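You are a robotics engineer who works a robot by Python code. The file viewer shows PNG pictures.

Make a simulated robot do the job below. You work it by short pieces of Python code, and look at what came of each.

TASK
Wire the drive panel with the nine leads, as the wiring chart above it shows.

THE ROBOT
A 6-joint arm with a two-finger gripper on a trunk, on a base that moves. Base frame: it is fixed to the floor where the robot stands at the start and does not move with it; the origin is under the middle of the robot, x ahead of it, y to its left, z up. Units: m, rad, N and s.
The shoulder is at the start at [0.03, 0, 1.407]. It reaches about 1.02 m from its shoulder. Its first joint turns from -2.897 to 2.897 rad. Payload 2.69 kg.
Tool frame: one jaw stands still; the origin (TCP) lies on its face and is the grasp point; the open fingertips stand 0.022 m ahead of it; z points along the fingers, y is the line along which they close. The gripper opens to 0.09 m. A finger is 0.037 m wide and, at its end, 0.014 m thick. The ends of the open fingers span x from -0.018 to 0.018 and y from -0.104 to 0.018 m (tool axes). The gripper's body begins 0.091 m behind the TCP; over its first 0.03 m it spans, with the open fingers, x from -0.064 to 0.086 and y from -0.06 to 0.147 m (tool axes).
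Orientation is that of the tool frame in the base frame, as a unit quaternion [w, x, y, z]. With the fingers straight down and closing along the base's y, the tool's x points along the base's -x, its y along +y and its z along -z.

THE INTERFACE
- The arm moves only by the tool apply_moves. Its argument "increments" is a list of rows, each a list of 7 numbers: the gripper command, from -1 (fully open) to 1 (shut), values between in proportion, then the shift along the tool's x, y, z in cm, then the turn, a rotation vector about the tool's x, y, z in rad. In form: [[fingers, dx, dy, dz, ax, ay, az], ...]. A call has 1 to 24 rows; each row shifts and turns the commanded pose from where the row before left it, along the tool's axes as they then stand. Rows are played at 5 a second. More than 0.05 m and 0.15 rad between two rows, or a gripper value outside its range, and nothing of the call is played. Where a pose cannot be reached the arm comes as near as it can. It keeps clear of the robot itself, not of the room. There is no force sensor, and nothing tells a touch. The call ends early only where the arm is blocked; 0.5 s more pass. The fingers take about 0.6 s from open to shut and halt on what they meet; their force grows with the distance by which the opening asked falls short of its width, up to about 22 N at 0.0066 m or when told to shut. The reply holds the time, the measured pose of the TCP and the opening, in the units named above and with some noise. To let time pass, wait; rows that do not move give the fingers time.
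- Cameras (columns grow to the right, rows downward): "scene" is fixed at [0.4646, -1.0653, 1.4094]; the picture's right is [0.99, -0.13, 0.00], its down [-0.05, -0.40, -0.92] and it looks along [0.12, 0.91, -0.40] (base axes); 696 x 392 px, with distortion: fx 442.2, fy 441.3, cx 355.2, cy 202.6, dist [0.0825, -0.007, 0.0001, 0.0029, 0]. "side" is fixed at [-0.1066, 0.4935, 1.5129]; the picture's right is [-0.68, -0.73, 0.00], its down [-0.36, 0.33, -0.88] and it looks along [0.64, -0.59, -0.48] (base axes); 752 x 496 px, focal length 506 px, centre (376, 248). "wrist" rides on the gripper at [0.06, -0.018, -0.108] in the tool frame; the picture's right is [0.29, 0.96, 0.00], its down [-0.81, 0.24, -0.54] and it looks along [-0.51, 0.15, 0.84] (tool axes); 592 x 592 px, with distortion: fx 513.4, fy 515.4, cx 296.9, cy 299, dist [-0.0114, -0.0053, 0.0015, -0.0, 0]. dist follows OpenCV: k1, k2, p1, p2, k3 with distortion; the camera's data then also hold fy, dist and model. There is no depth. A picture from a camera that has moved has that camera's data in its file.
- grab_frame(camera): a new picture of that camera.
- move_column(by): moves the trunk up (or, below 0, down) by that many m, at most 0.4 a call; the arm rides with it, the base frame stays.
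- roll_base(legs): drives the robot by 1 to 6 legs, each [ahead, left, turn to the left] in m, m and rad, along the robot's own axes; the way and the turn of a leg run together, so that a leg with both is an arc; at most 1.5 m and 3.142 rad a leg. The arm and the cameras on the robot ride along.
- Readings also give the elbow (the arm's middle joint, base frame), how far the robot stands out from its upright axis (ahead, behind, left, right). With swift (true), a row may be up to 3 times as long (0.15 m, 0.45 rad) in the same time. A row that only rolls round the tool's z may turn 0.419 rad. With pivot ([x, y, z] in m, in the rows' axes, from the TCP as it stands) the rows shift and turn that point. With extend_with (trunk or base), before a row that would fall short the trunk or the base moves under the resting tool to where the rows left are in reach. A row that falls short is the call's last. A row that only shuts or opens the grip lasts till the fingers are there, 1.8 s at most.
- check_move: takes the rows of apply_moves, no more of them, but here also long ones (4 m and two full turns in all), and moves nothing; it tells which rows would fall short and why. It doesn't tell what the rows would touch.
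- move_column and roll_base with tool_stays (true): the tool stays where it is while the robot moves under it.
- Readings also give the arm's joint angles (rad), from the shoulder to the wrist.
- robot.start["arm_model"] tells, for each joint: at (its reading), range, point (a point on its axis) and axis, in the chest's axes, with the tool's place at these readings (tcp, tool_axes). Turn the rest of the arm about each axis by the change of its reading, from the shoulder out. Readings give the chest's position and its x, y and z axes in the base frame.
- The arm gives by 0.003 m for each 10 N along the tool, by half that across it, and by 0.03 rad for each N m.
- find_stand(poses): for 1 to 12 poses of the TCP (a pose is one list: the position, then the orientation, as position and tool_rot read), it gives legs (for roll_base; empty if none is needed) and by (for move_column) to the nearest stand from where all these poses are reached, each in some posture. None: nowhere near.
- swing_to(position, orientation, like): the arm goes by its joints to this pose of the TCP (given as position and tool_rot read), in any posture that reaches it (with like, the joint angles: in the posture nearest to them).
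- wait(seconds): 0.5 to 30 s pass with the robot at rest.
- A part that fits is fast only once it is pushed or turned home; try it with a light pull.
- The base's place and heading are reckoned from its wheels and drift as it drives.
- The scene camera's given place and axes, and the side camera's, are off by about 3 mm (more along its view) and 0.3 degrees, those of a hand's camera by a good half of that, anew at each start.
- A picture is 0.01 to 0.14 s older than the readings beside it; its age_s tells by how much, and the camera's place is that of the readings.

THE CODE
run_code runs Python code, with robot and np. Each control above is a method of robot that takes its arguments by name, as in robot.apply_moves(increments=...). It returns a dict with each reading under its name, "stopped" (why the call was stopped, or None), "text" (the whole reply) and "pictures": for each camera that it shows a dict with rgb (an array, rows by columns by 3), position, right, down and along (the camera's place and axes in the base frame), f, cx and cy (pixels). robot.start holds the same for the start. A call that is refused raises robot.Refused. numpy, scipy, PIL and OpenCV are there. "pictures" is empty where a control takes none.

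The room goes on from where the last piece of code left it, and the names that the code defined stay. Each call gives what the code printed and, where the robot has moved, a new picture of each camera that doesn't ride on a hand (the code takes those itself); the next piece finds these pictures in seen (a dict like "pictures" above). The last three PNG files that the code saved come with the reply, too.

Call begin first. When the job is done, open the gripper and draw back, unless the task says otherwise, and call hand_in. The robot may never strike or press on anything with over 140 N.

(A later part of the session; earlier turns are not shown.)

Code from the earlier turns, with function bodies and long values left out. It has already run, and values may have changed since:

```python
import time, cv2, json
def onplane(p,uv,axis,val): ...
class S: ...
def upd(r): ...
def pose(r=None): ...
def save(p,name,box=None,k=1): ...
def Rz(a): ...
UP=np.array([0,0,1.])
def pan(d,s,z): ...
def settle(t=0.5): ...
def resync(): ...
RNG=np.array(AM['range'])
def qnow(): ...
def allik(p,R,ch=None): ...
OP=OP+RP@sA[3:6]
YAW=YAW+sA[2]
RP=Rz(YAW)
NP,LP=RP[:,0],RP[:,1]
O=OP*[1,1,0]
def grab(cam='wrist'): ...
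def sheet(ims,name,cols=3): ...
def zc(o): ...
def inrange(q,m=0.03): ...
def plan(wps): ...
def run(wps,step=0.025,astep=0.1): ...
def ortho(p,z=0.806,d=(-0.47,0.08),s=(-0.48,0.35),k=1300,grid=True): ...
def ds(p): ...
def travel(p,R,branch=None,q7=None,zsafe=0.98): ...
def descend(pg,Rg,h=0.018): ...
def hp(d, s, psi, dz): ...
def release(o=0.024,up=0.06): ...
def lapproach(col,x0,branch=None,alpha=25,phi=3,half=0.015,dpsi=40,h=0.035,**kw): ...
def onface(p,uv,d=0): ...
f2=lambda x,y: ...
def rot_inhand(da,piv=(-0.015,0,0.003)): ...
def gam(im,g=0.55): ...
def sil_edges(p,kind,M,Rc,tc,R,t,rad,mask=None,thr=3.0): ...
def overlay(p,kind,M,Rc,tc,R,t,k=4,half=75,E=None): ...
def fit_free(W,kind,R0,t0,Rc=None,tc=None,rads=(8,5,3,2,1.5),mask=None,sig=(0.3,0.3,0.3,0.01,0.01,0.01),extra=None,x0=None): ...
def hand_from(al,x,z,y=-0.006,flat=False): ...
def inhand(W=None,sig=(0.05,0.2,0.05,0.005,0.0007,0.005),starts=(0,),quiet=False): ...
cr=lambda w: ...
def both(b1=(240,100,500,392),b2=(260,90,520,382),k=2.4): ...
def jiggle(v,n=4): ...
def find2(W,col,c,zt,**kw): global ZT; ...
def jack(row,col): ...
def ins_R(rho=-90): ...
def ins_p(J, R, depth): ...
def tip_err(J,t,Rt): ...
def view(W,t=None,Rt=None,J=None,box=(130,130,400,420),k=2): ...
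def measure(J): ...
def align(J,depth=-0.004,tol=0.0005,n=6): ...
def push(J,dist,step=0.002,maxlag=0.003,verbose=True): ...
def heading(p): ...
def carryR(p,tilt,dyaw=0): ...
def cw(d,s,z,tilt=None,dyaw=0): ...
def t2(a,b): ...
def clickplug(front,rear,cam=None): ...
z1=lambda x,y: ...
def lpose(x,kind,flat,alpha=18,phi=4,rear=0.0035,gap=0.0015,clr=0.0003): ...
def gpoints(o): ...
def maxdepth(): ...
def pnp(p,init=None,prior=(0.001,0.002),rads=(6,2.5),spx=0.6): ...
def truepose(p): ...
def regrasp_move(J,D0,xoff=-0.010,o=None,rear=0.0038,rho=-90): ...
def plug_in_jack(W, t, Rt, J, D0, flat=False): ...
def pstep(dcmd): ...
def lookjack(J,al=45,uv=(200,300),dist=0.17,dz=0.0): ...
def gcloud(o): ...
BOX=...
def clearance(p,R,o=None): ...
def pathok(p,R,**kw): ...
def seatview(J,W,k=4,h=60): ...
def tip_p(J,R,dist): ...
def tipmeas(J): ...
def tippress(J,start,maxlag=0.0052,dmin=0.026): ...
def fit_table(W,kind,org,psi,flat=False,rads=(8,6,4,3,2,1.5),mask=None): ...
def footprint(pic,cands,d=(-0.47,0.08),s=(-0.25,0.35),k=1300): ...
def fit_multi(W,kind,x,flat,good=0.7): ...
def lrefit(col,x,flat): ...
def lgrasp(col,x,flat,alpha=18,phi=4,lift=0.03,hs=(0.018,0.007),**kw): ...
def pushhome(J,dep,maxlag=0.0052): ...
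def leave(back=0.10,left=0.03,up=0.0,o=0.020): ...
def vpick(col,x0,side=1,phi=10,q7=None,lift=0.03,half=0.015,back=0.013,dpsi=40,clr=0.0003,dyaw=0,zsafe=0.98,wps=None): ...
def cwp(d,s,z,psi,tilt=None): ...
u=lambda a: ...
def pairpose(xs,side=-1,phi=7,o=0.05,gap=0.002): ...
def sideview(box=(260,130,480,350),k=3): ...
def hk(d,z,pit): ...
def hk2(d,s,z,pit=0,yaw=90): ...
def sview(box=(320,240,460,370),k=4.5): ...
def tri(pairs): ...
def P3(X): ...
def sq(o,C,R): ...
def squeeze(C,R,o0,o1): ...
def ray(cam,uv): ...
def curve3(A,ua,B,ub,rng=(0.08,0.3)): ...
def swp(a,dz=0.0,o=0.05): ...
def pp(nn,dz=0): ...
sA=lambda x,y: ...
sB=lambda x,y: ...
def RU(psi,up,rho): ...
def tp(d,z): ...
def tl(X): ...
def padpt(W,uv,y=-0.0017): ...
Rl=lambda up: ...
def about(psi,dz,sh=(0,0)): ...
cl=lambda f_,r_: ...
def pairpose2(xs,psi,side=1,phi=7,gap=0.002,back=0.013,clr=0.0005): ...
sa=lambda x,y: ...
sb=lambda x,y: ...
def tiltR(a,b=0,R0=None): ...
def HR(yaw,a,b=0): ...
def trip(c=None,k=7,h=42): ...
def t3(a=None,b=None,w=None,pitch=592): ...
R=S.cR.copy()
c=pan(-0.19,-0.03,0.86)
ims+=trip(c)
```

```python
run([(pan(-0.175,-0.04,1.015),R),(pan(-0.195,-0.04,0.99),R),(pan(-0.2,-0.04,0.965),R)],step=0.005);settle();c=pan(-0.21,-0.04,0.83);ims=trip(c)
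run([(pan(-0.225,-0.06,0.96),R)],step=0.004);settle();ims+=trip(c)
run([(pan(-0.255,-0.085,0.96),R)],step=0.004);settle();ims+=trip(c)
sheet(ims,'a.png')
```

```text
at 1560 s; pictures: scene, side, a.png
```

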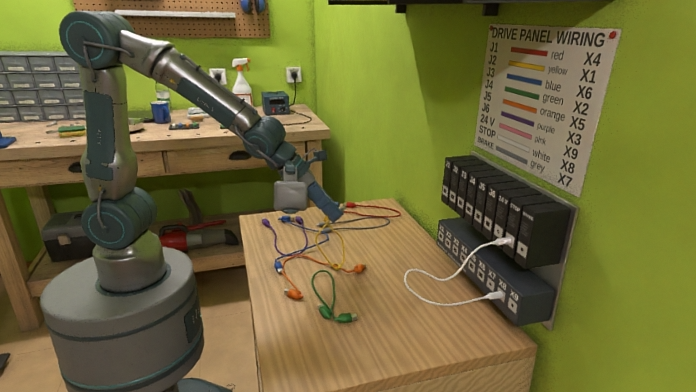

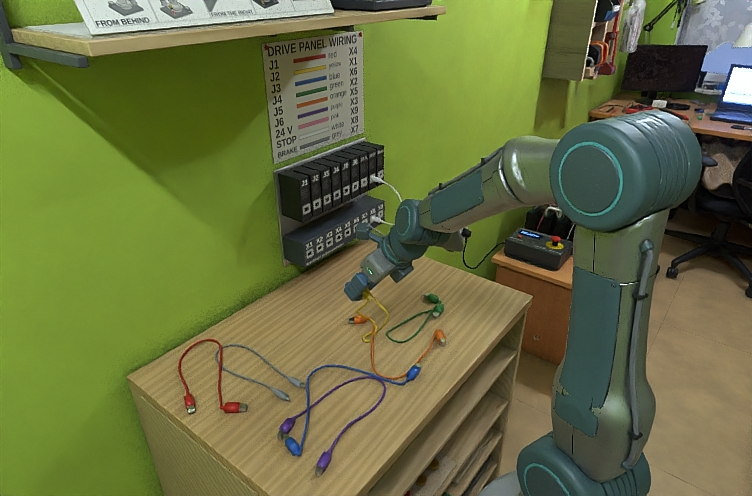

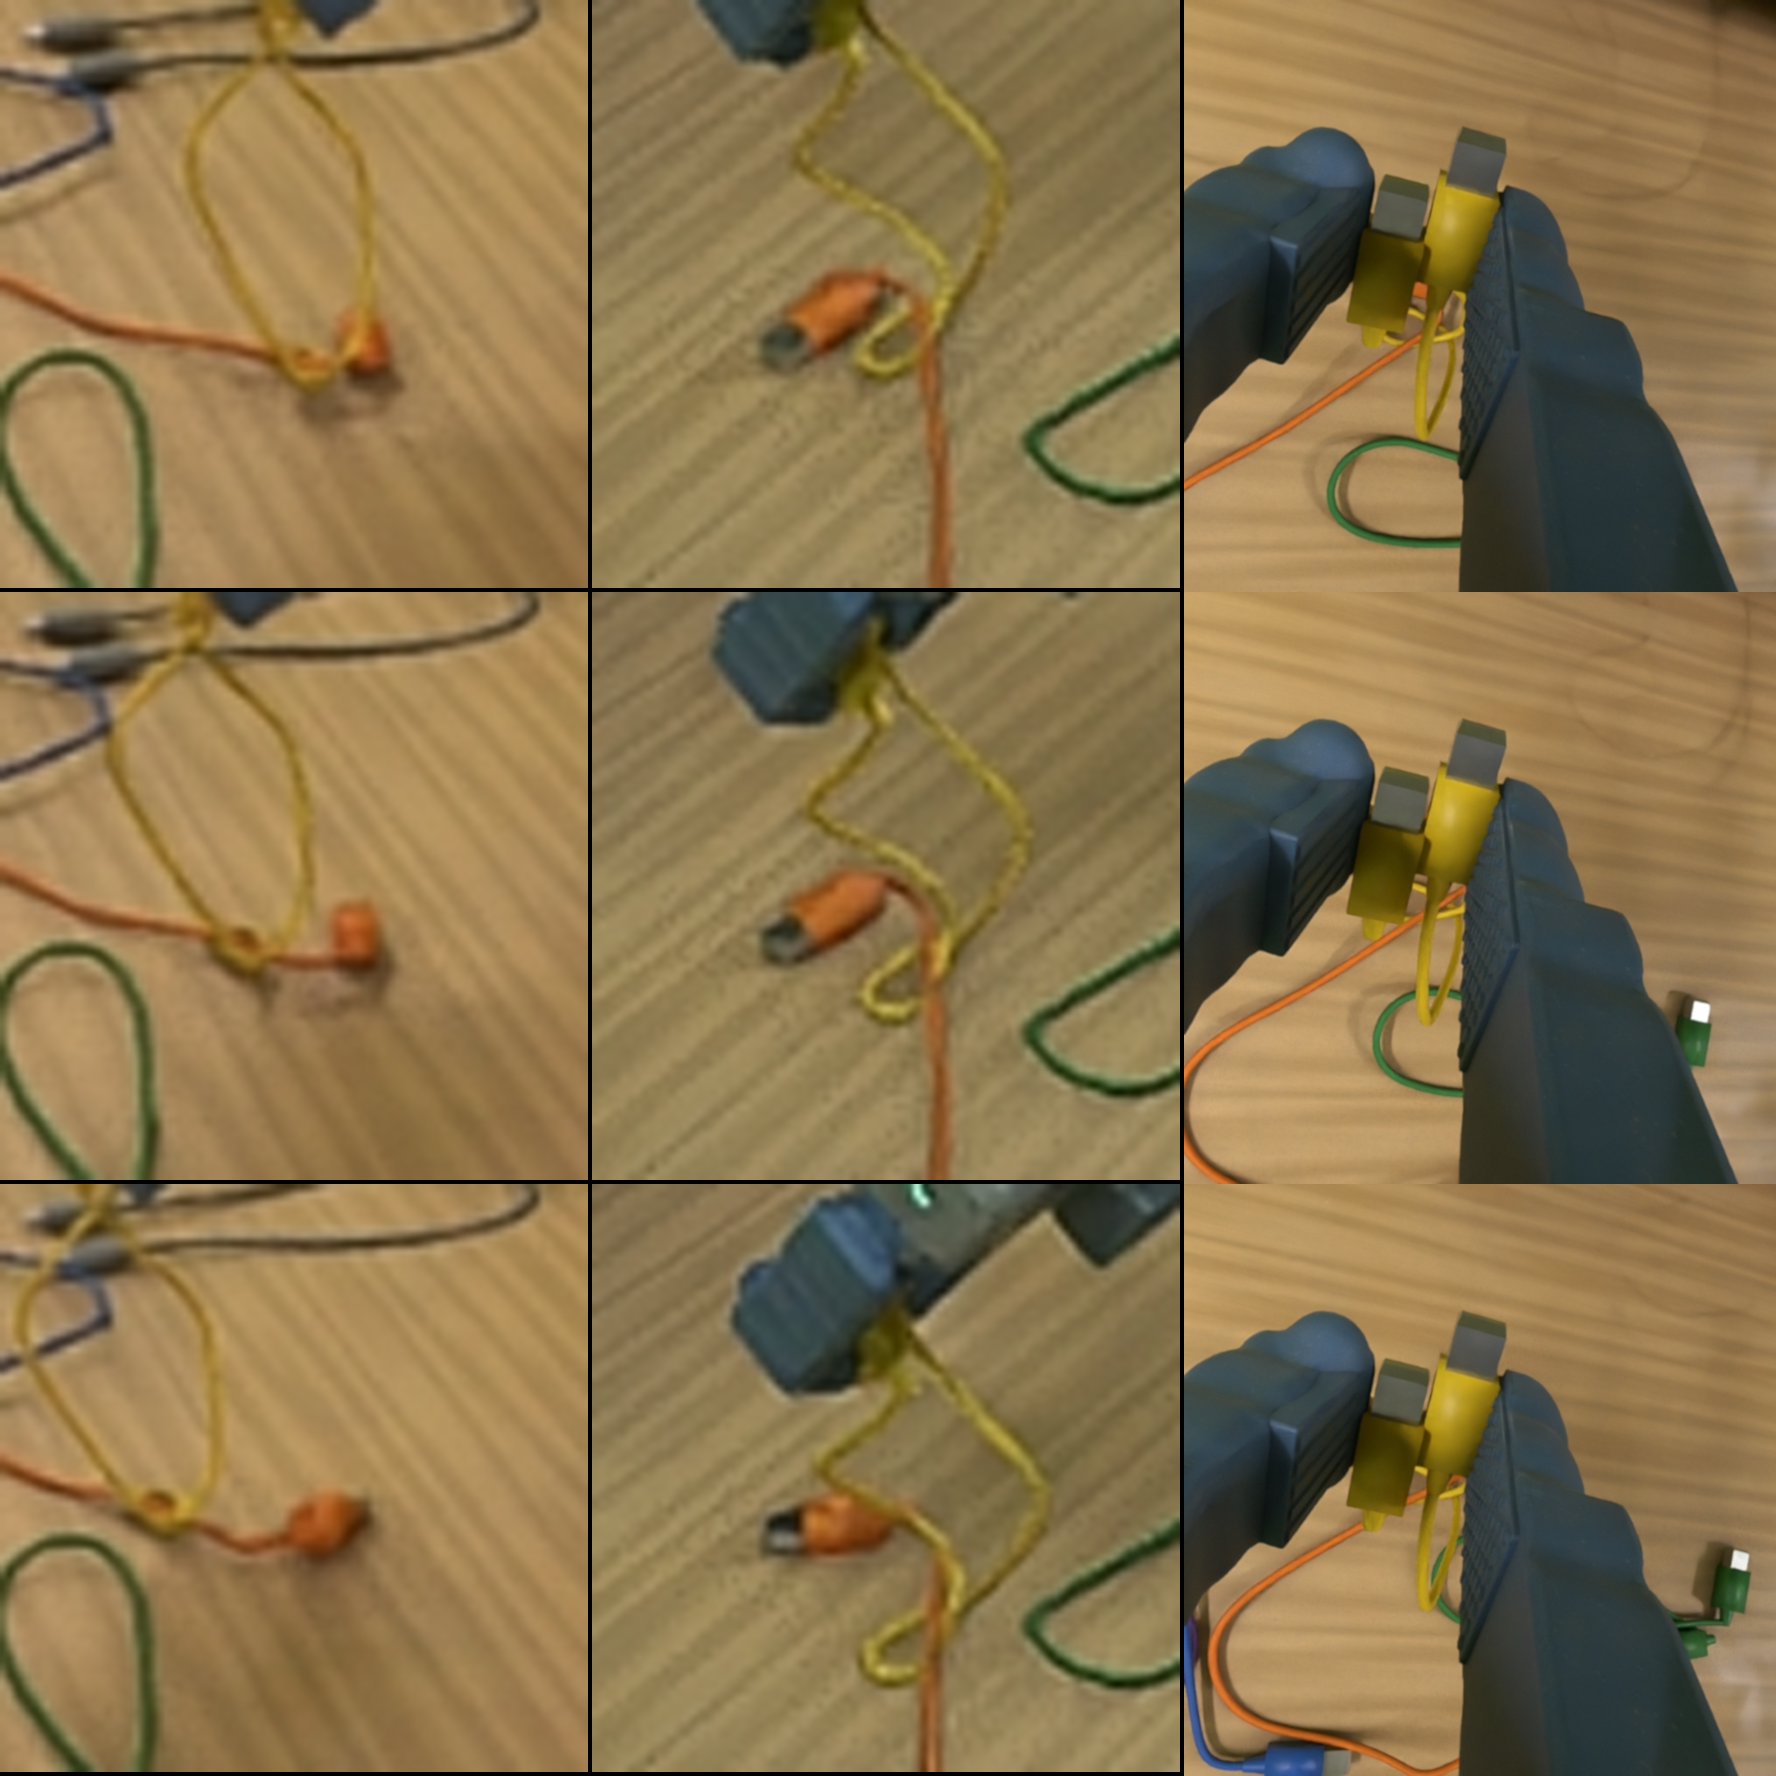

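```python
R2=HR(-187,38,-22)
run([(pan(-0.245,-0.075,0.956),R2),(pan(-0.23,-0.055,0.956),R2)],step=0.004,astep=0.05);settle();ims=trip(c)
run([(pan(-0.20,0.0,0.957),R2)],step=0.005);settle();ims+=trip(c)
sheet(ims,'a.png')
```

```text
Traceback (most recent call last):
  File "code208", line 2, in <module>
    run([(pan(-0.245,-0.075,0.956),R2),(pan(-0.23,-0.055,0.956),R2)],step=0.004,astep=0.05);settle();ims=trip(c)
    ~~~^^^^^^^^^^^^^^^^^^^^^^^^^^^^^^^^^^^^^^^^^^^^^^^^^^^^^^^^^^^^^^^^^^^^^^^^^^^^^^^^^^^^
  File "code31", line 10, in run
    if not ok: raise Fail('plan not ok %s'%q)
               ^^^^^^^^^^^^^^^^^^^^^^^^^^^^^^
Fail: plan not ok [ 0.0623  0.0419  0.      2.2526 -1.3607  0.2713  4.0722]
at 1560 s; pictures: none, as the robot has not moved
```

```python
print(qnow())
for y_,a,b in[(-187,38,-8),(-187,30,-12),(-187,28,-20),(-170,30,-20),(-187,22,-22)]:
    R2=HR(y_,a,b);print(y_,a,b,plan([(pan(-0.245,-0.075,0.956),R2),(pan(-0.23,-0.055,0.956),R2),(pan(-0.20,0.0,0.957),R2)]))
```

```text
[0.206 0.016 0.    2.199 0.339 0.272 2.529]
-187 38 -8 (True, array([0.2983, 0.1957, 0.    , 1.9956, 0.2614, 0.2499, 2.4508]))
-187 30 -12 (False, array([ 0.1108,  0.0696,  0.    ,  2.1179, -0.4233,  0.3858,  3.198 ]))
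-187 28 -20 (False, array([ 0.0385,  0.0814,  0.    ,  2.1279, -0.7963,  0.4555,  3.5309]))
-170 30 -20 (True, array([0.2867, 0.1976, 0.    , 1.9869, 0.1338, 0.2623, 2.2226]))
-187 22 -22 (False, array([ 0.0038,  0.1189,  0.    ,  2.0623, -0.762 ,  0.602 ,  3.4916]))
at 1560 s; pictures: none, as the robot has not moved
```

```python
R2=HR(-170,32,-18)
run([(pan(-0.245,-0.075,0.956),R2),(pan(-0.23,-0.055,0.956),R2)],step=0.004,astep=0.04);settle();ims=trip(c)
run([(pan(-0.20,0.0,0.957),R2)],step=0.005);settle();ims+=trip(c)
sheet(ims,'a.png')
```

```text
at 1572 s; pictures: scene, side, a.png
```

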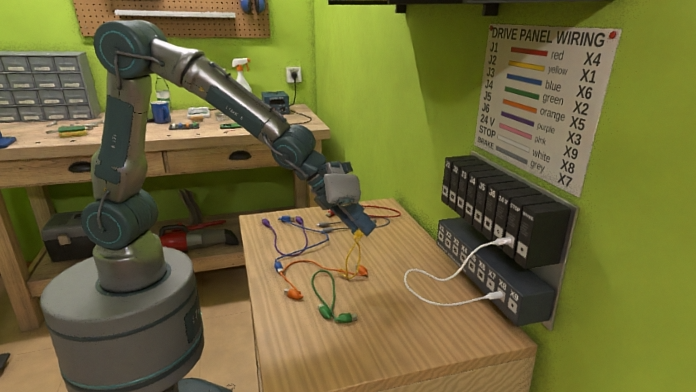

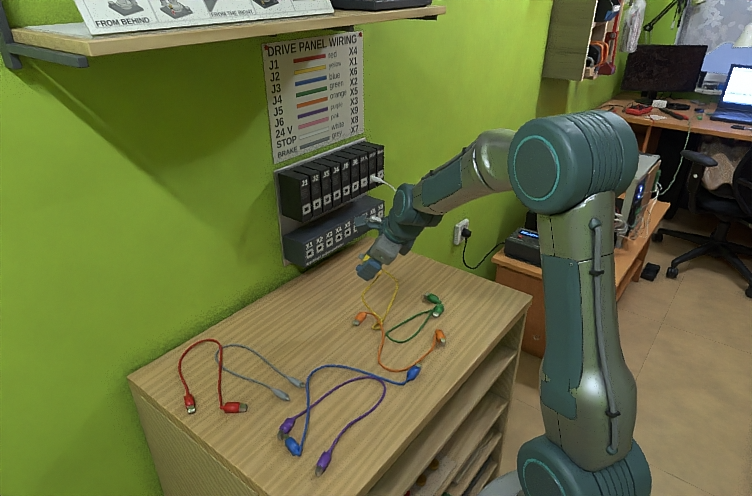

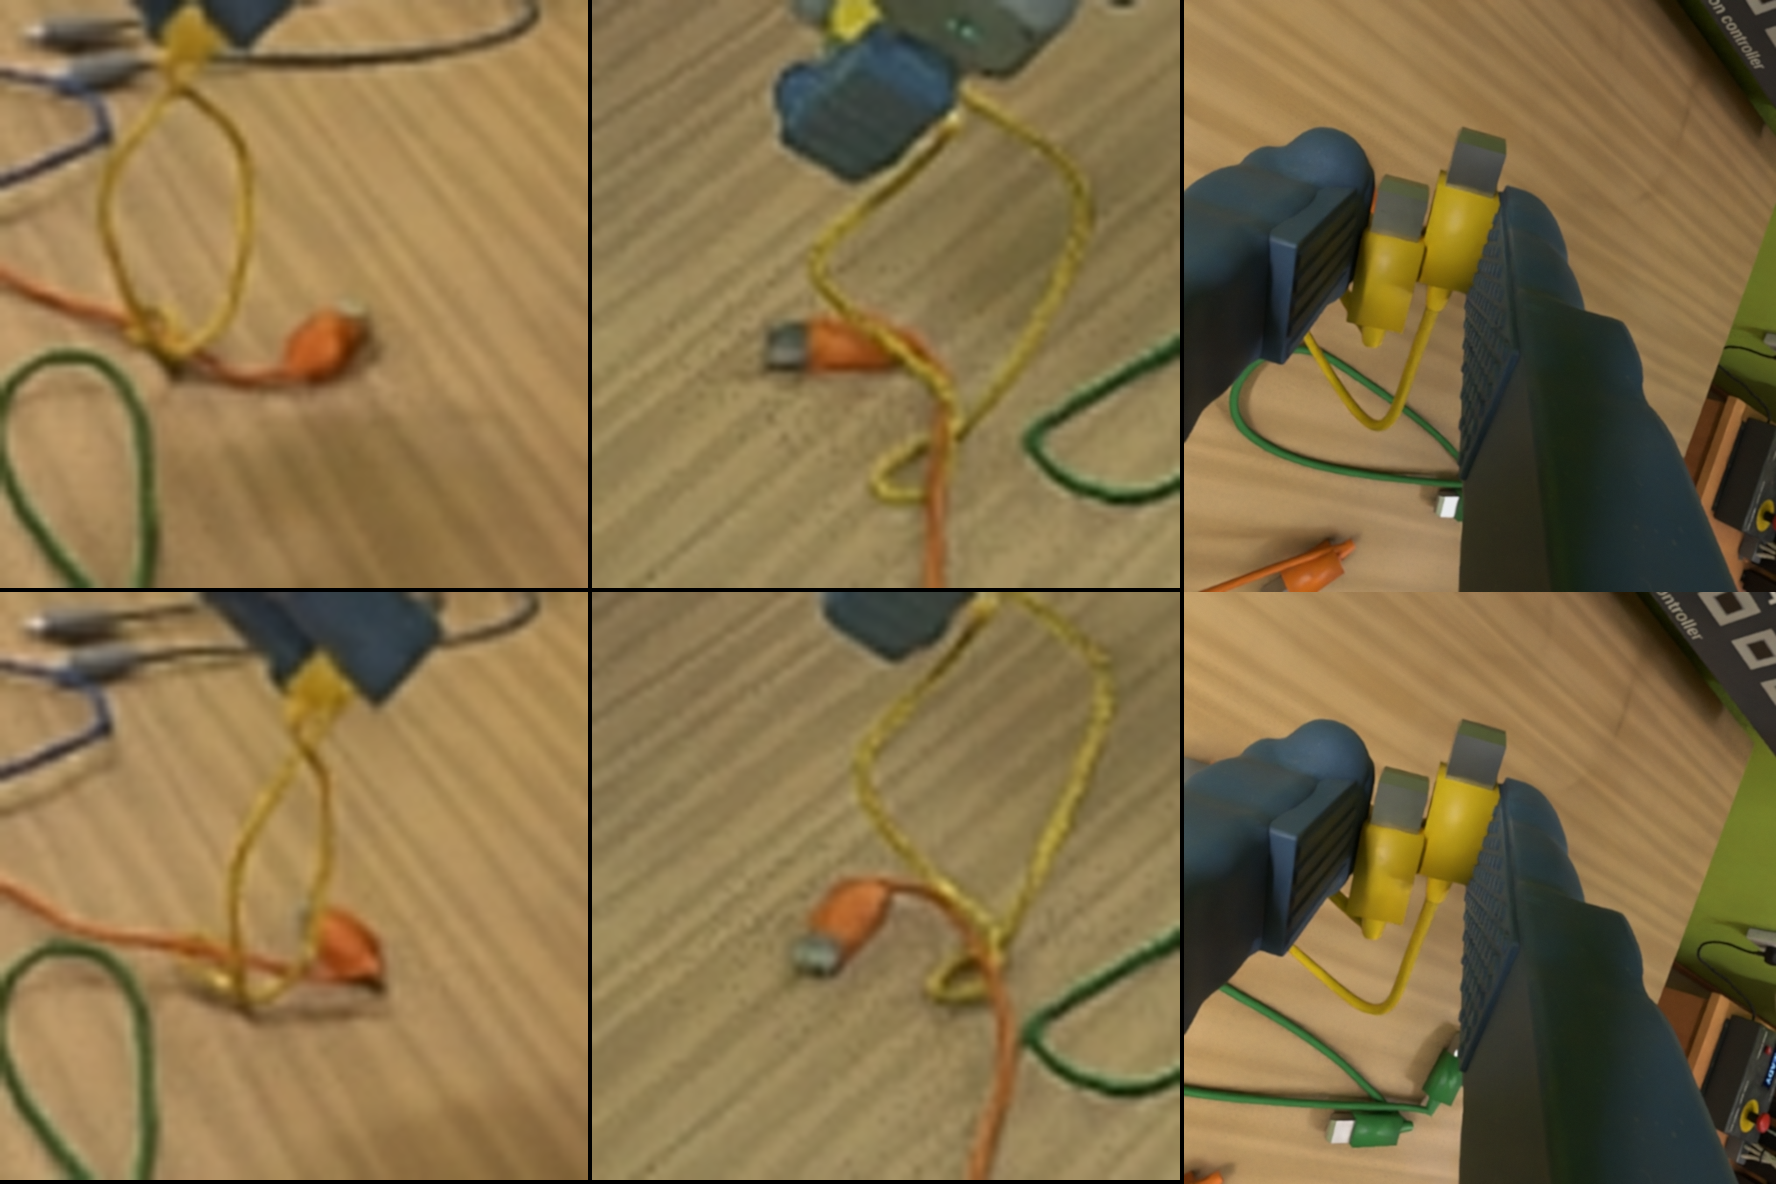

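```python
R3=HR(-140,32,-10);R4=HR(-90,32,-5)
wps=[(pan(-0.215,-0.07,0.957),R2),(pan(-0.215,-0.075,0.957),R3),(pan(-0.215,-0.06,0.957),R4)]
print(plan(wps));run(wps,step=0.005,astep=0.06);settle();ims=trip(c)
sheet(ims,'a.png')
```

```text
(True, array([0.4139, 0.5147, 0.    , 1.4612, 0.5666, 1.4154, 0.7255]))
at 1584 s; pictures: scene, side, a.png
```

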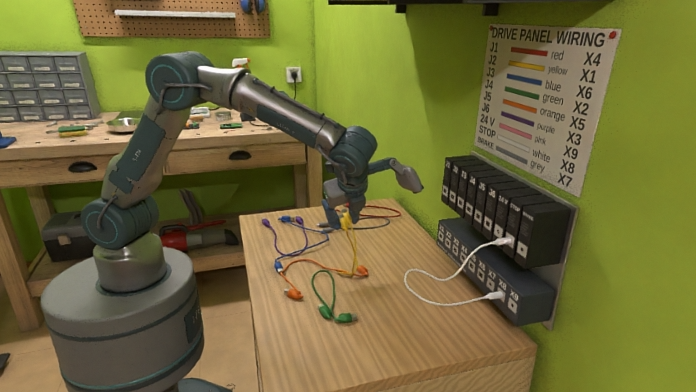

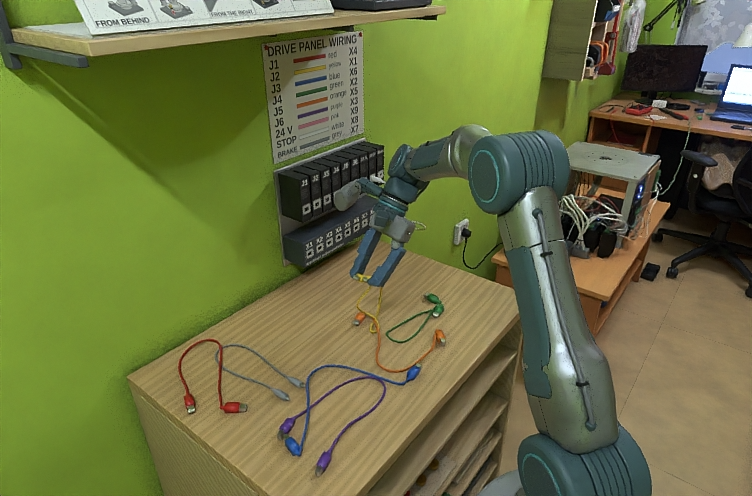

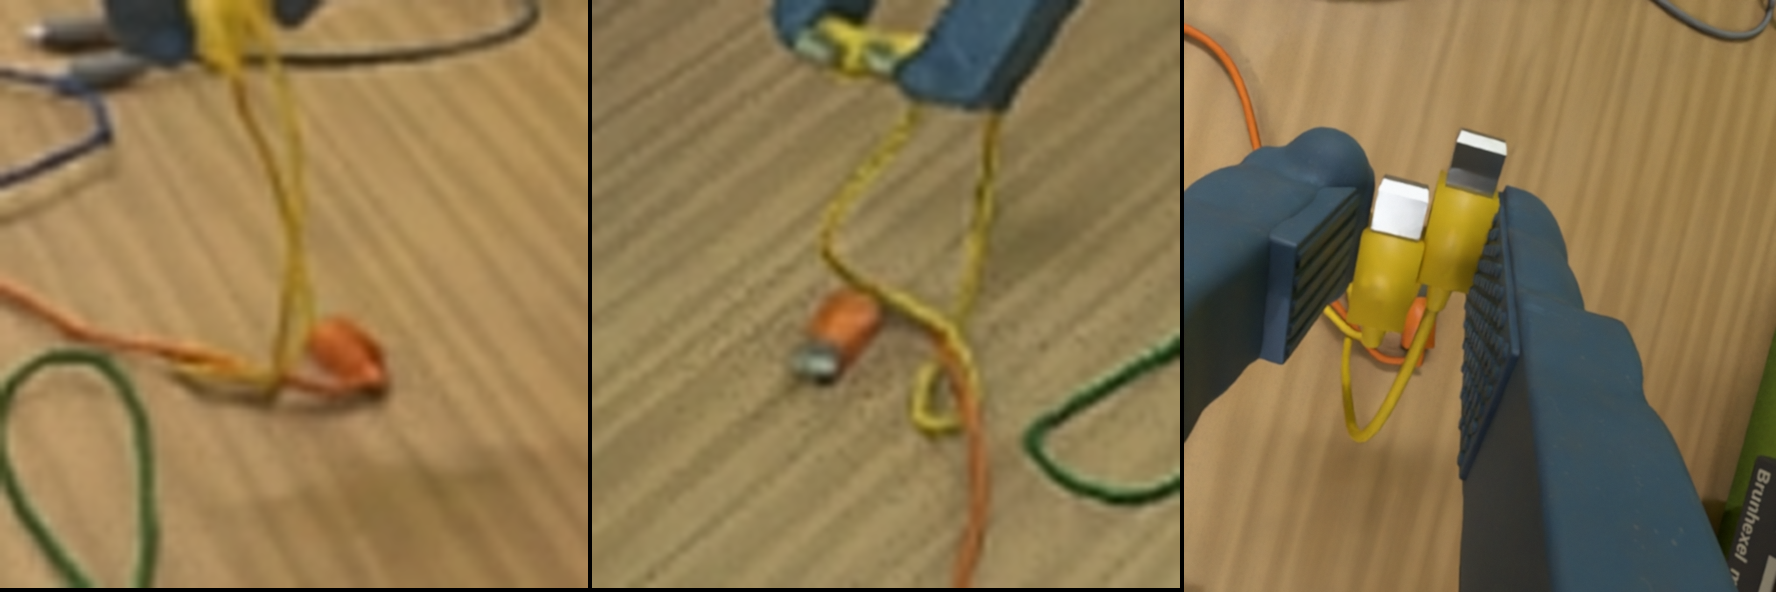

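```python
wps=[(pan(-0.205,-0.05,0.955),HR(-50,28,-5)),(pan(-0.195,-0.035,0.955),HR(-20,25,-5))]
print(plan(wps));run(wps,step=0.005,astep=0.06);settle();ims=trip(c)
sheet(ims,'a.png')
```

```text
(True, array([ 0.2622,  0.8074,  0.    ,  0.9165,  0.1234,  1.8847, -0.1747]))
at 1593 s; pictures: scene, side, a.png
```

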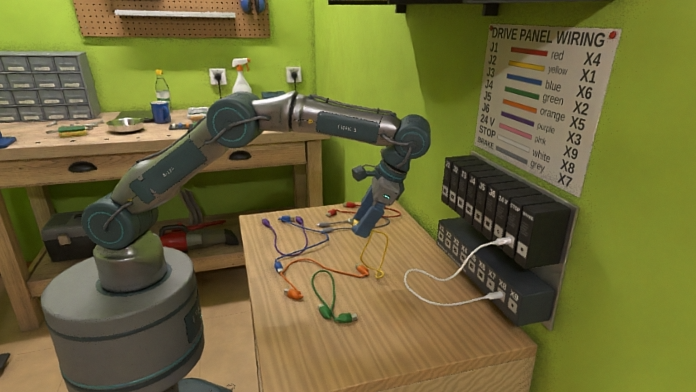

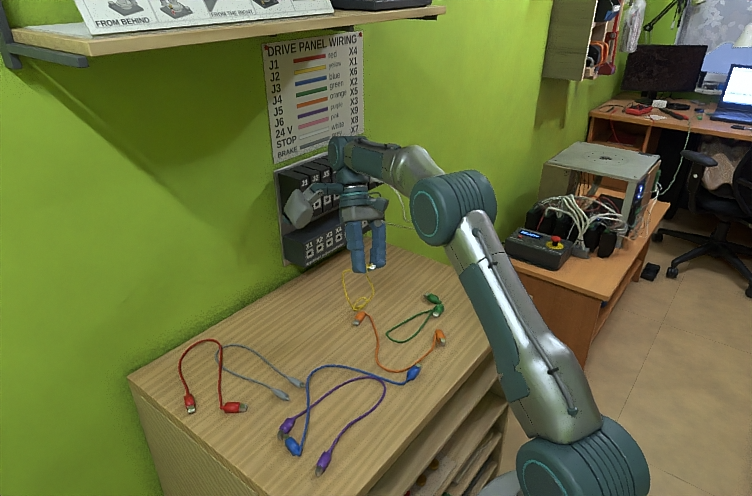

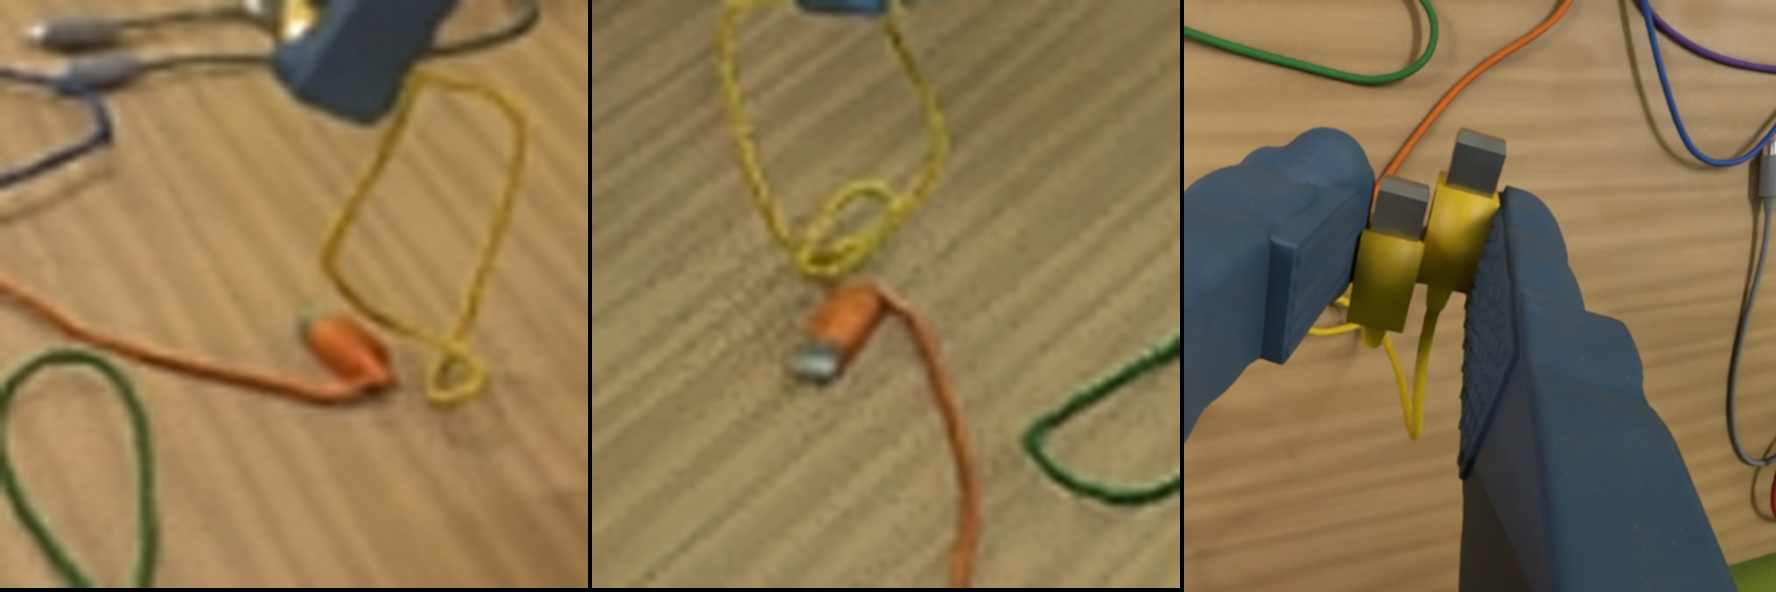

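```python
run([(pan(-0.21,-0.035,1.0),HR(-20,22,-3)),(pan(-0.30,-0.06,1.05),HR(-60,15,0))],step=0.015);settle()
print(S.last['text'])
print(BOX,O,YAW,NP,LP,UP,RP,OP)
```

```text
clock: 1598.3
position: [0.5016, -0.1147, 1.0468]
tool_rot: [-0.097, 0.379, 0.915, 0.102]
opening: 0.0284
joint angles: [0.346, 0.274, 0.0, 1.494, 0.213, 1.56, 0.419]
elbow: [0.1665, -0.0497, 1.3127]
trunk travel left (down, up): [-0.002, 0.538]
robot x, y, heading: [-0.0004, -0.0013, -0.002]
stands out: [0.677, 0.27, 0.27, 0.27]
chest position: [0.0021, -0.0004, 0.9324]
chest axes: [[1.0, 0.0, -0.0026], [0.0, 1.0, 0.0007], [0.0026, -0.0007, 1.0]]
{'upper': ([0, -0.016, 0.984], [0.08, 0.304, 1.093]), 'lower': ([0, -0.018, 0.8626], [0.08, 0.308, 0.9286]), 'wall': ([0.068, -2, 0], [1, 2, 3]), 'table': ([-0.47, -0.47, 0], [0.055, 0.302, 0.8]), 'shelf': ([-0.19, -0.5, 1.39], [0.1, 0.4, 1.8])} [ 0.8052 -0.127   0.    ] 0.16166984867758993 [0.987 0.161 0.   ] [-0.161  0.987  0.   ] [0. 0. 1.] [[ 0.987 -0.161  0.   ]
 [ 0.161  0.987  0.   ]
 [ 0.     0.     1.   ]] [ 0.8052 -0.127   0.8946]
at 1598 s; pictures: scene, side
```

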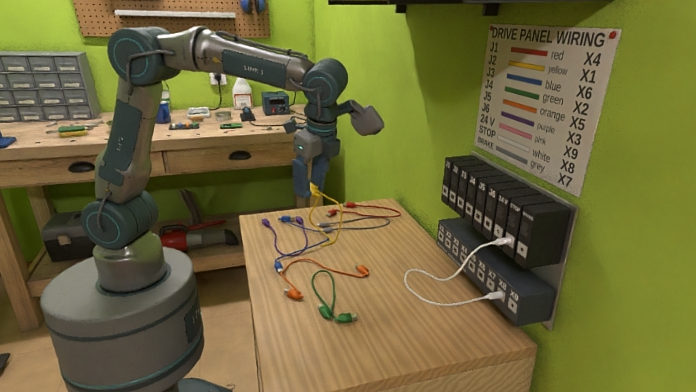

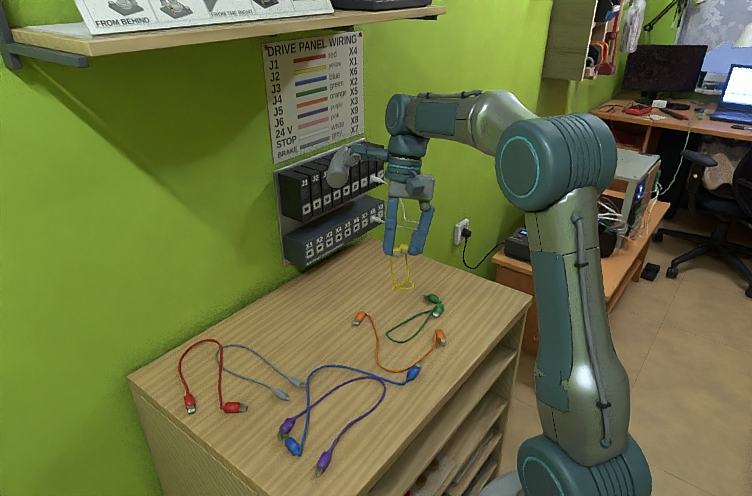

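```python
print(RNG, robot.start['arm_model'])
# reach: tool at radius r straight ahead, z, yaw
for a in(38,30):
  for yaw in(-196,-226,-166,-256,-136):
    out=[]
    for r in(0.3,0.35,0.4,0.45,0.5,0.55,0.6,0.65,0.7):
        zs=[z for z in np.arange(0.08,0.3,0.005) if any(inrange(q) for q in allik(np.array([r+0.03,0,z]),HR(yaw,a)))]
        out.append('%.2f:%s'%(r,'%.3f'%zs[0] if zs else '-'))
    print(a,yaw,out)
```

```text
[[-2.8623  2.8623]
 [-1.4661  2.0595]
 [ 0.      0.    ]
 [ 0.0349  2.5656]
 [-2.8623  2.8623]
 [-2.0071  2.0071]
 [-3.002   3.002 ]] {'at': [1.03585, 0.47682, 0.0, 2.09544, 0.00227, 0.56741, -1.03777], 'range': [[-2.86234, 2.86234], [-1.46608, 2.05949], [0.0, 0.0], [0.03491, 2.56563], [-2.86234, 2.86234], [-2.00713, 2.00713], [-3.00197, 3.00197]], 'point': [[0.028, 0.0026, -0.1724], [0.0277, 0.003, 0.0007], [0.056, -0.0448, 0.109], [0.1399, -0.1866, 0.3435], [0.19, -0.271, 0.2642], [0.2603, -0.3895, 0.0501], [0.2606, -0.3898, -0.0199]], 'axis': [[0.0016, -0.0021, -1.0], [0.8603, 0.5098, 0.0003], [0.0, 0.0, 0.0], [0.8603, 0.5098, 0.0003], [0.2762, -0.4656, -0.8408], [0.8613, 0.5081, 0.0016], [0.0038, -0.0032, -1.0]], 'slides': [False, False, False, False, False, False, False], 'tcp': [0.2612, -0.3903, -0.1879], 'tool_axes': [[-1.0, 0.0, -0.0038], [0.0001, 1.0, -0.0032], [0.0038, -0.0032, -1.0]]}
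38 -196 ['0.30:-', '0.35:-', '0.40:-', '0.45:-', '0.50:-', '0.55:0.160', '0.60:0.175', '0.65:0.195', '0.70:0.220']
38 -226 ['0.30:0.180', '0.35:0.170', '0.40:0.160', '0.45:0.160', '0.50:0.160', '0.55:0.170', '0.60:0.190', '0.65:0.215', '0.70:0.255']
38 -166 ['0.30:0.205', '0.35:0.180', '0.40:0.165', '0.45:0.160', '0.50:0.160', '0.55:0.165', '0.60:0.175', '0.65:0.195', '0.70:0.225']
38 -256 ['0.30:0.160', '0.35:0.160', '0.40:0.160', '0.45:0.165', '0.50:0.180', '0.55:0.200', '0.60:0.230', '0.65:0.275', '0.70:-']
38 -136 ['0.30:0.175', '0.35:0.165', '0.40:0.160', '0.45:0.160', '0.50:0.165', '0.55:0.180', '0.60:0.200', '0.65:0.225', '0.70:0.270']
30 -196 ['0.30:-', '0.35:-', '0.40:-', '0.45:-', '0.50:0.140', '0.55:0.150', '0.60:0.165', '0.65:0.190', '0.70:0.225']
30 -226 ['0.30:0.160', '0.35:0.145', '0.40:0.140', '0.45:0.140', '0.50:0.145', '0.55:0.160', '0.60:0.180', '0.65:0.210', '0.70:0.255']
30 -166 ['0.30:0.175', '0.35:0.155', '0.40:0.145', '0.45:0.140', '0.50:0.140', '0.55:0.150', '0.60:0.165', '0.65:0.190', '0.70:0.225']
30 -256 ['0.30:0.145', '0.35:0.140', '0.40:0.140', '0.45:0.150', '0.50:0.165', '0.55:0.185', '0.60:0.220', '0.65:0.265', '0.70:-']
30 -136 ['0.30:0.155', '0.35:0.145', '0.40:0.140', '0.45:0.140', '0.50:0.150', '0.55:0.160', '0.60:0.185', '0.65:0.215', '0.70:0.260']
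at 1598 s; pictures: none, as the robot has not moved
```

```python
for a in(0,20,26,32):
  for yaw in(-226,-156):
    out=[]
    for r in(0.35,0.4,0.45,0.5,0.55):
        zs=[z for z in np.arange(0.08,0.2,0.002) if any(inrange(q,0.004) for q in allik(np.array([r+0.03,0,z]),HR(yaw,a)))]
        out.append('%.2f:%s'%(r,'%.3f'%zs[0] if zs else '-'))
    print(a,yaw,out)
R=HR(-187,26)
run([(pan(-0.25,0.05,1.03),HR(-120,20)),(pan(-0.15,0.10,1.0),R),(pan(-0.15,0.10,0.97),R)],step=0.015,astep=0.08);settle();robot.wait(seconds=2);settle()
c=pan(-0.18,0.08,0.85);ims=trip(c);print(P3(pose()[0]));S.T1=(S.A,S.B,S.W,S.org,S.cp.copy())
run([(pan(-0.15,0.10,0.949),R),(pan(-0.15,0.08,0.944),R),(pan(-0.15,0.05,0.939),R),(pan(-0.15,0.02,0.939),R)],step=0.004);settle();ims+=trip(c);print(P3(pose()[0]))
sheet(ims,'a.png')
```

```text
0 -226 ['0.35:0.098', '0.40:0.104', '0.45:0.118', '0.50:0.140', '0.55:0.172']
0 -156 ['0.35:0.098', '0.40:0.100', '0.45:0.108', '0.50:0.124', '0.55:0.150']
20 -226 ['0.35:0.114', '0.40:0.112', '0.45:0.116', '0.50:0.128', '0.55:0.146']
20 -156 ['0.35:0.118', '0.40:0.112', '0.45:0.112', '0.50:0.120', '0.55:0.134']
26 -226 ['0.35:0.126', '0.40:0.120', '0.45:0.124', '0.50:0.132', '0.55:0.148']
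26 -156 ['0.35:0.130', '0.40:0.122', '0.45:0.122', '0.50:0.126', '0.55:0.138']
32 -226 ['0.35:0.140', '0.40:0.134', '0.45:0.134', '0.50:0.140', '0.55:0.154']
32 -156 ['0.35:0.146', '0.40:0.136', '0.45:0.134', '0.50:0.136', '0.55:0.146']
[-0.1522  0.1014  0.9679]
[-0.1493  0.0214  0.9375]
at 1621 s; pictures: scene, side, a.png
```

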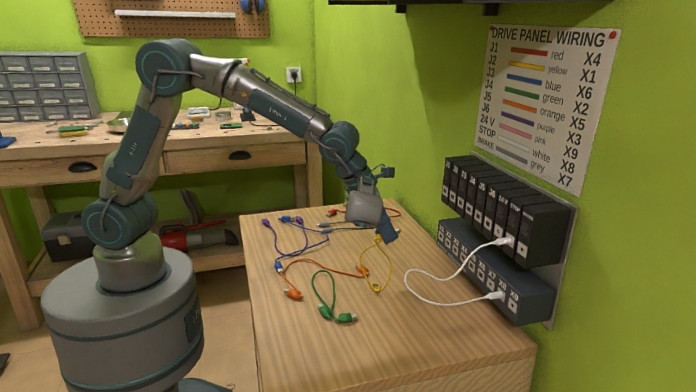

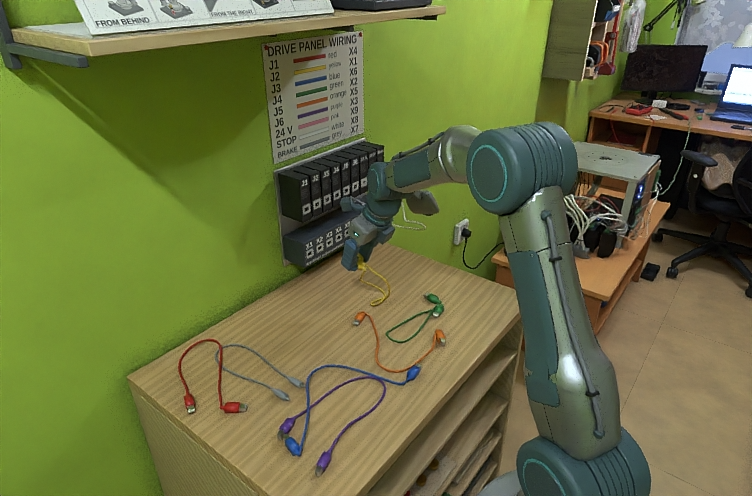

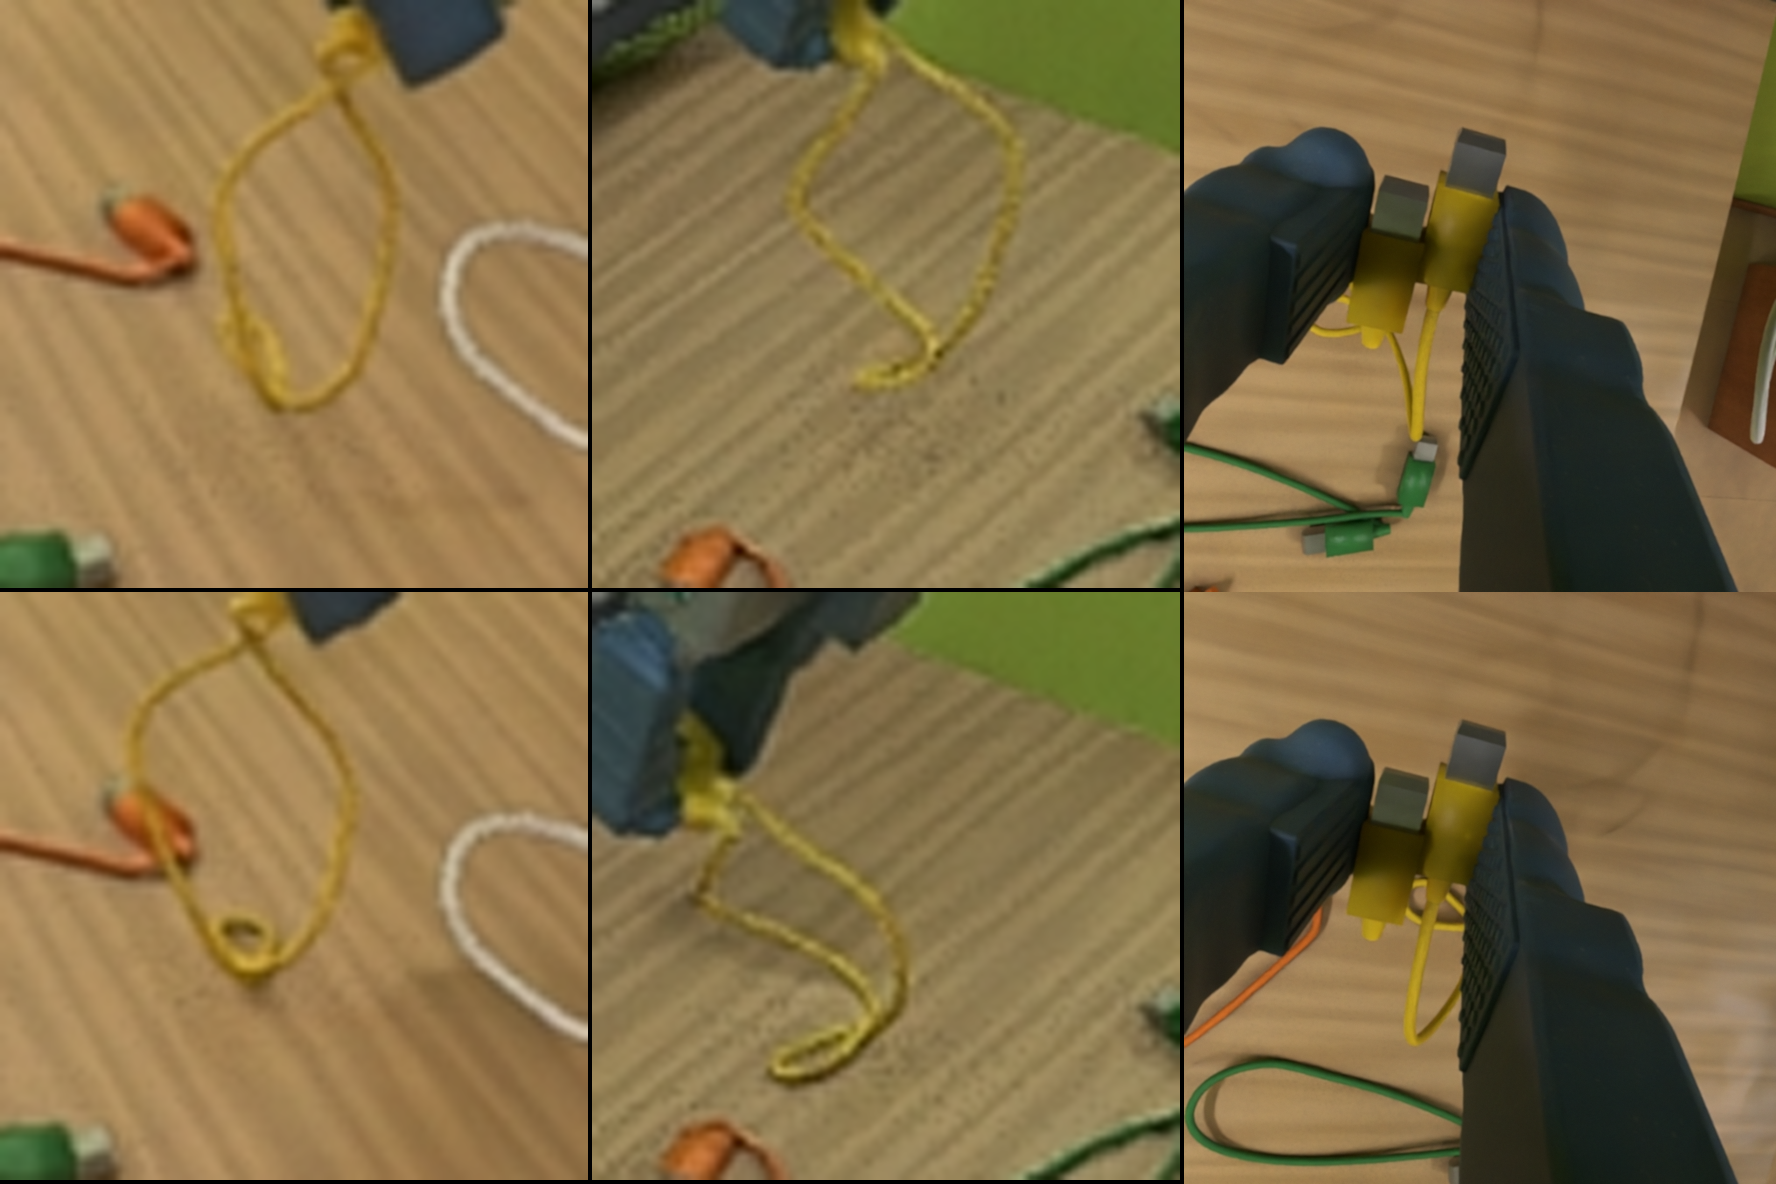

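```python
Xt=t3((240,915),(772,1070),(1408,903));Xh=t3((252,975),(868,1030));S.dragtip=(Xt-pose()[0]);S.draghe=Xh-pose()[0];S.dragW=S.W
cp=S.cp.copy();S.A,S.B,S.W,S.org,S.cp=S.T1
Xt=t3((232,318),(855,380));Xh=t3((278,400),(922,368));S.hangtip=Xt-S.cp;S.hanghe=Xh-S.cp;S.cp=cp
print(S.dragtip,S.draghe,S.hangtip,S.hanghe)
run([(pan(-0.15,0.05,0.96),R),(pan(-0.2,0.05,1.05),R)],step=0.01);settle()
print(qnow())
```

```text
[-0.1781  0.0224  0.8066] rel [-0.028  0.002 -0.132]
[-0.1874  0.0584  0.8073] rel [-0.037  0.038 -0.132]
[-0.1897  0.0522  0.8324] rel [-0.04  -0.048 -0.138]
[-0.189   0.0881  0.8213] rel [-0.039 -0.012 -0.149]
[-0.0283 -0.0056 -0.1309] [-0.0317 -0.0426 -0.1302] [-0.0469  0.0408 -0.1376] [-0.0404  0.0055 -0.1487]
[0.386 0.253 0.    1.56  0.143 0.871 2.564]
at 1627 s; pictures: scene, side
```

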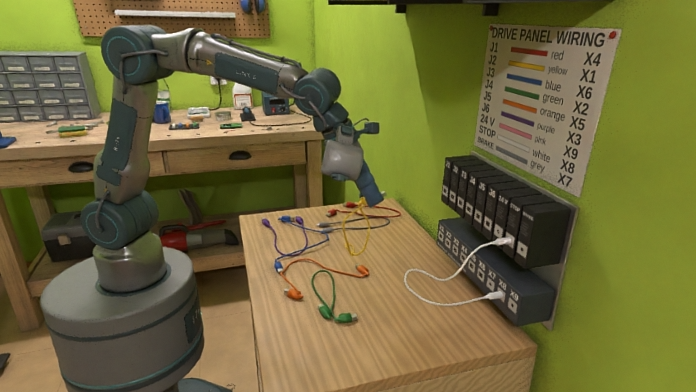

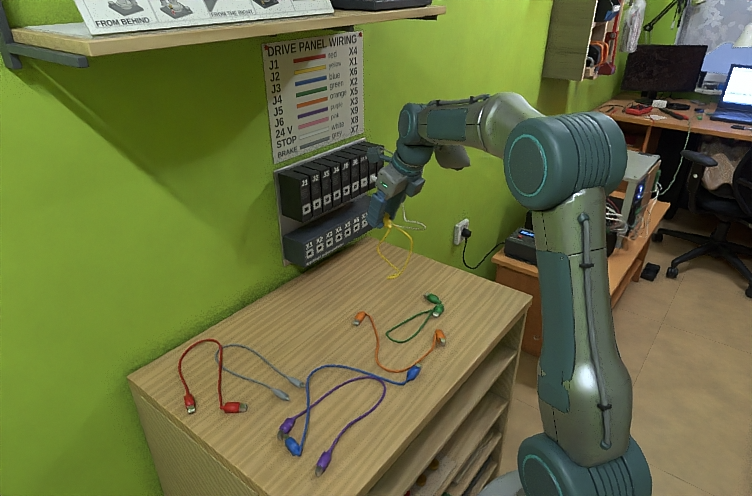

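```python
run([(pan(-0.35,-0.20,1.08),HR(-170,15))],step=0.02);settle();print(qnow())
def bleg(dd,ds_,turn=0):
    hd=S.last['robot x, y, heading'][2];v=Rz(-hd)@(NP*dd-LP*ds_);return [float(v[0]),float(v[1]),turn]
r=upd(robot.roll_base(legs=[bleg(-0.07,0.0),bleg(0,0.5)]));print(r['text']);resync()
W=grab();save(W,'a.png')
```

```text
[-0.049 -0.211  0.     1.97  -0.024  1.091  2.765]
clock: 1638.0
position: [0.4439, -0.4867, 1.0766]
tool_rot: [0.034, 0.965, 0.219, 0.141]
opening: 0.0284
joint angles: [-0.049, -0.211, 0.0, 1.97, -0.026, 1.089, 2.766]
elbow: [0.0004, -0.5097, 1.336]
trunk travel left (down, up): [-0.001, 0.539]
robot x, y, heading: [0.0159, -0.5071, 0.015]
stands out: [0.467, 0.27, 0.27, 0.27]
chest position: [0.0177, -0.5069, 0.9316]
chest axes: [[0.9999, 0.0137, -0.0012], [-0.0137, 0.9999, -0.0003], [0.0012, 0.0004, 1.0]]
at 1639 s; pictures: scene, side, a.png
```

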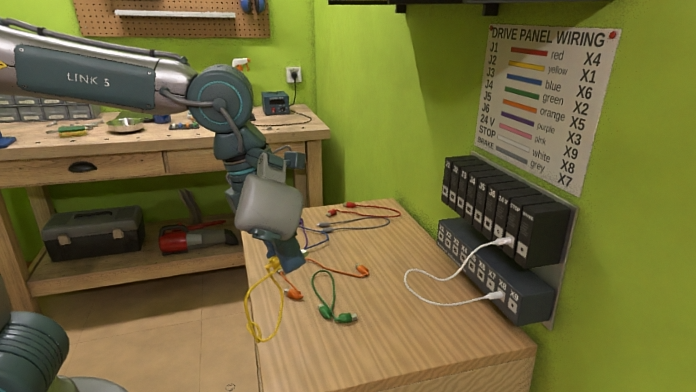

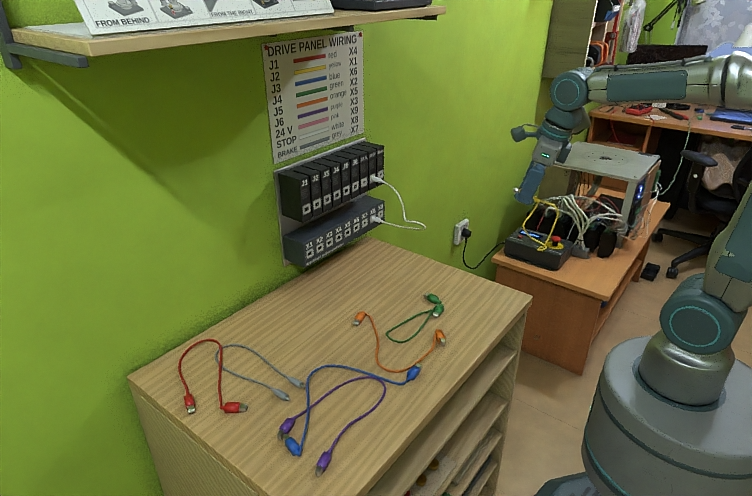

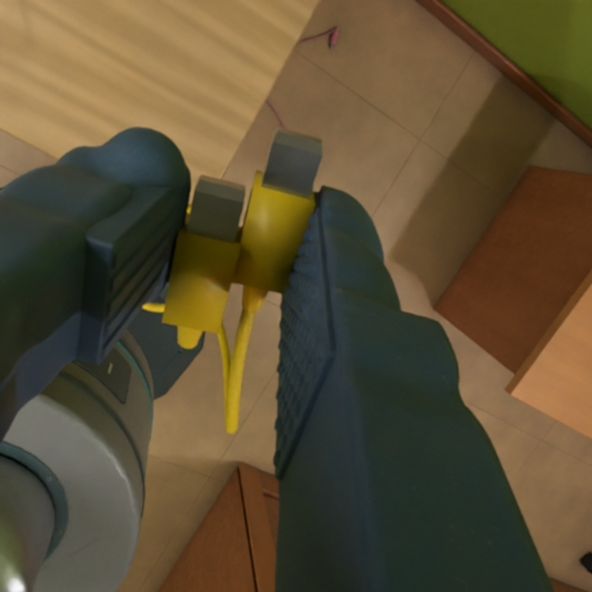

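```python
for uv in[(240,463),(436,306),(528,167),(516,373),(205,335),(165,395)]: print(uv,P3(onplane(W,uv,2,0.0)),P3(onplane(W,uv,2,0.2)))
print(ds(np.r_[S.last['robot x, y, heading'][:2],0]))
W0=W
run([(pan(-0.45,0.5,1.08),HR(-170,15))],step=0.02);settle();W1=grab()
def floormap(W,d=(-1.4,0.1),s=(0.0,1.5),k=550):
    im=ortho(W,0.0,d,s,k,grid=False)
    for a in np.arange(-1.4,1.6,0.2):
        y=int((d[1]-a)*k);x=int((a-s[0])*k)
        cv2.putText(im,'%.1f'%a,(2,y+4),0,0.45,(255,255,255),1);cv2.putText(im,'%.1f'%a,(x-14,12),0,0.45,(255,255,255),1)
        for b in np.arange(-1.4,1.6,0.2): cv2.drawMarker(im,(int((b-s[0])*k),y),(255,255,255),cv2.MARKER_CROSS,7,1)
    return im
sheet([floormap(W0),floormap(W1)],'a.png')
```

```text
(240, 463) [-1.1266  0.8078  0.    ] [-1.0036  0.7155  0.2   ]
(436, 306) [-0.4813  1.0483  0.    ] [-0.4667  0.9156  0.2   ]
(528, 167) [-0.0606  1.0438  0.    ] [-0.1166  0.9119  0.2   ]
(516, 373) [-0.5322  1.4067  0.    ] [-0.509   1.2139  0.2   ]
(205, 335) [-0.8306  0.5402  0.    ] [-0.7573  0.4929  0.2   ]
(165, 395) [-1.0217  0.5287  0.    ] [-0.9163  0.4833  0.2   ]
[-0.8402  0.2478]
at 1645 s; pictures: scene, side, a.png
```

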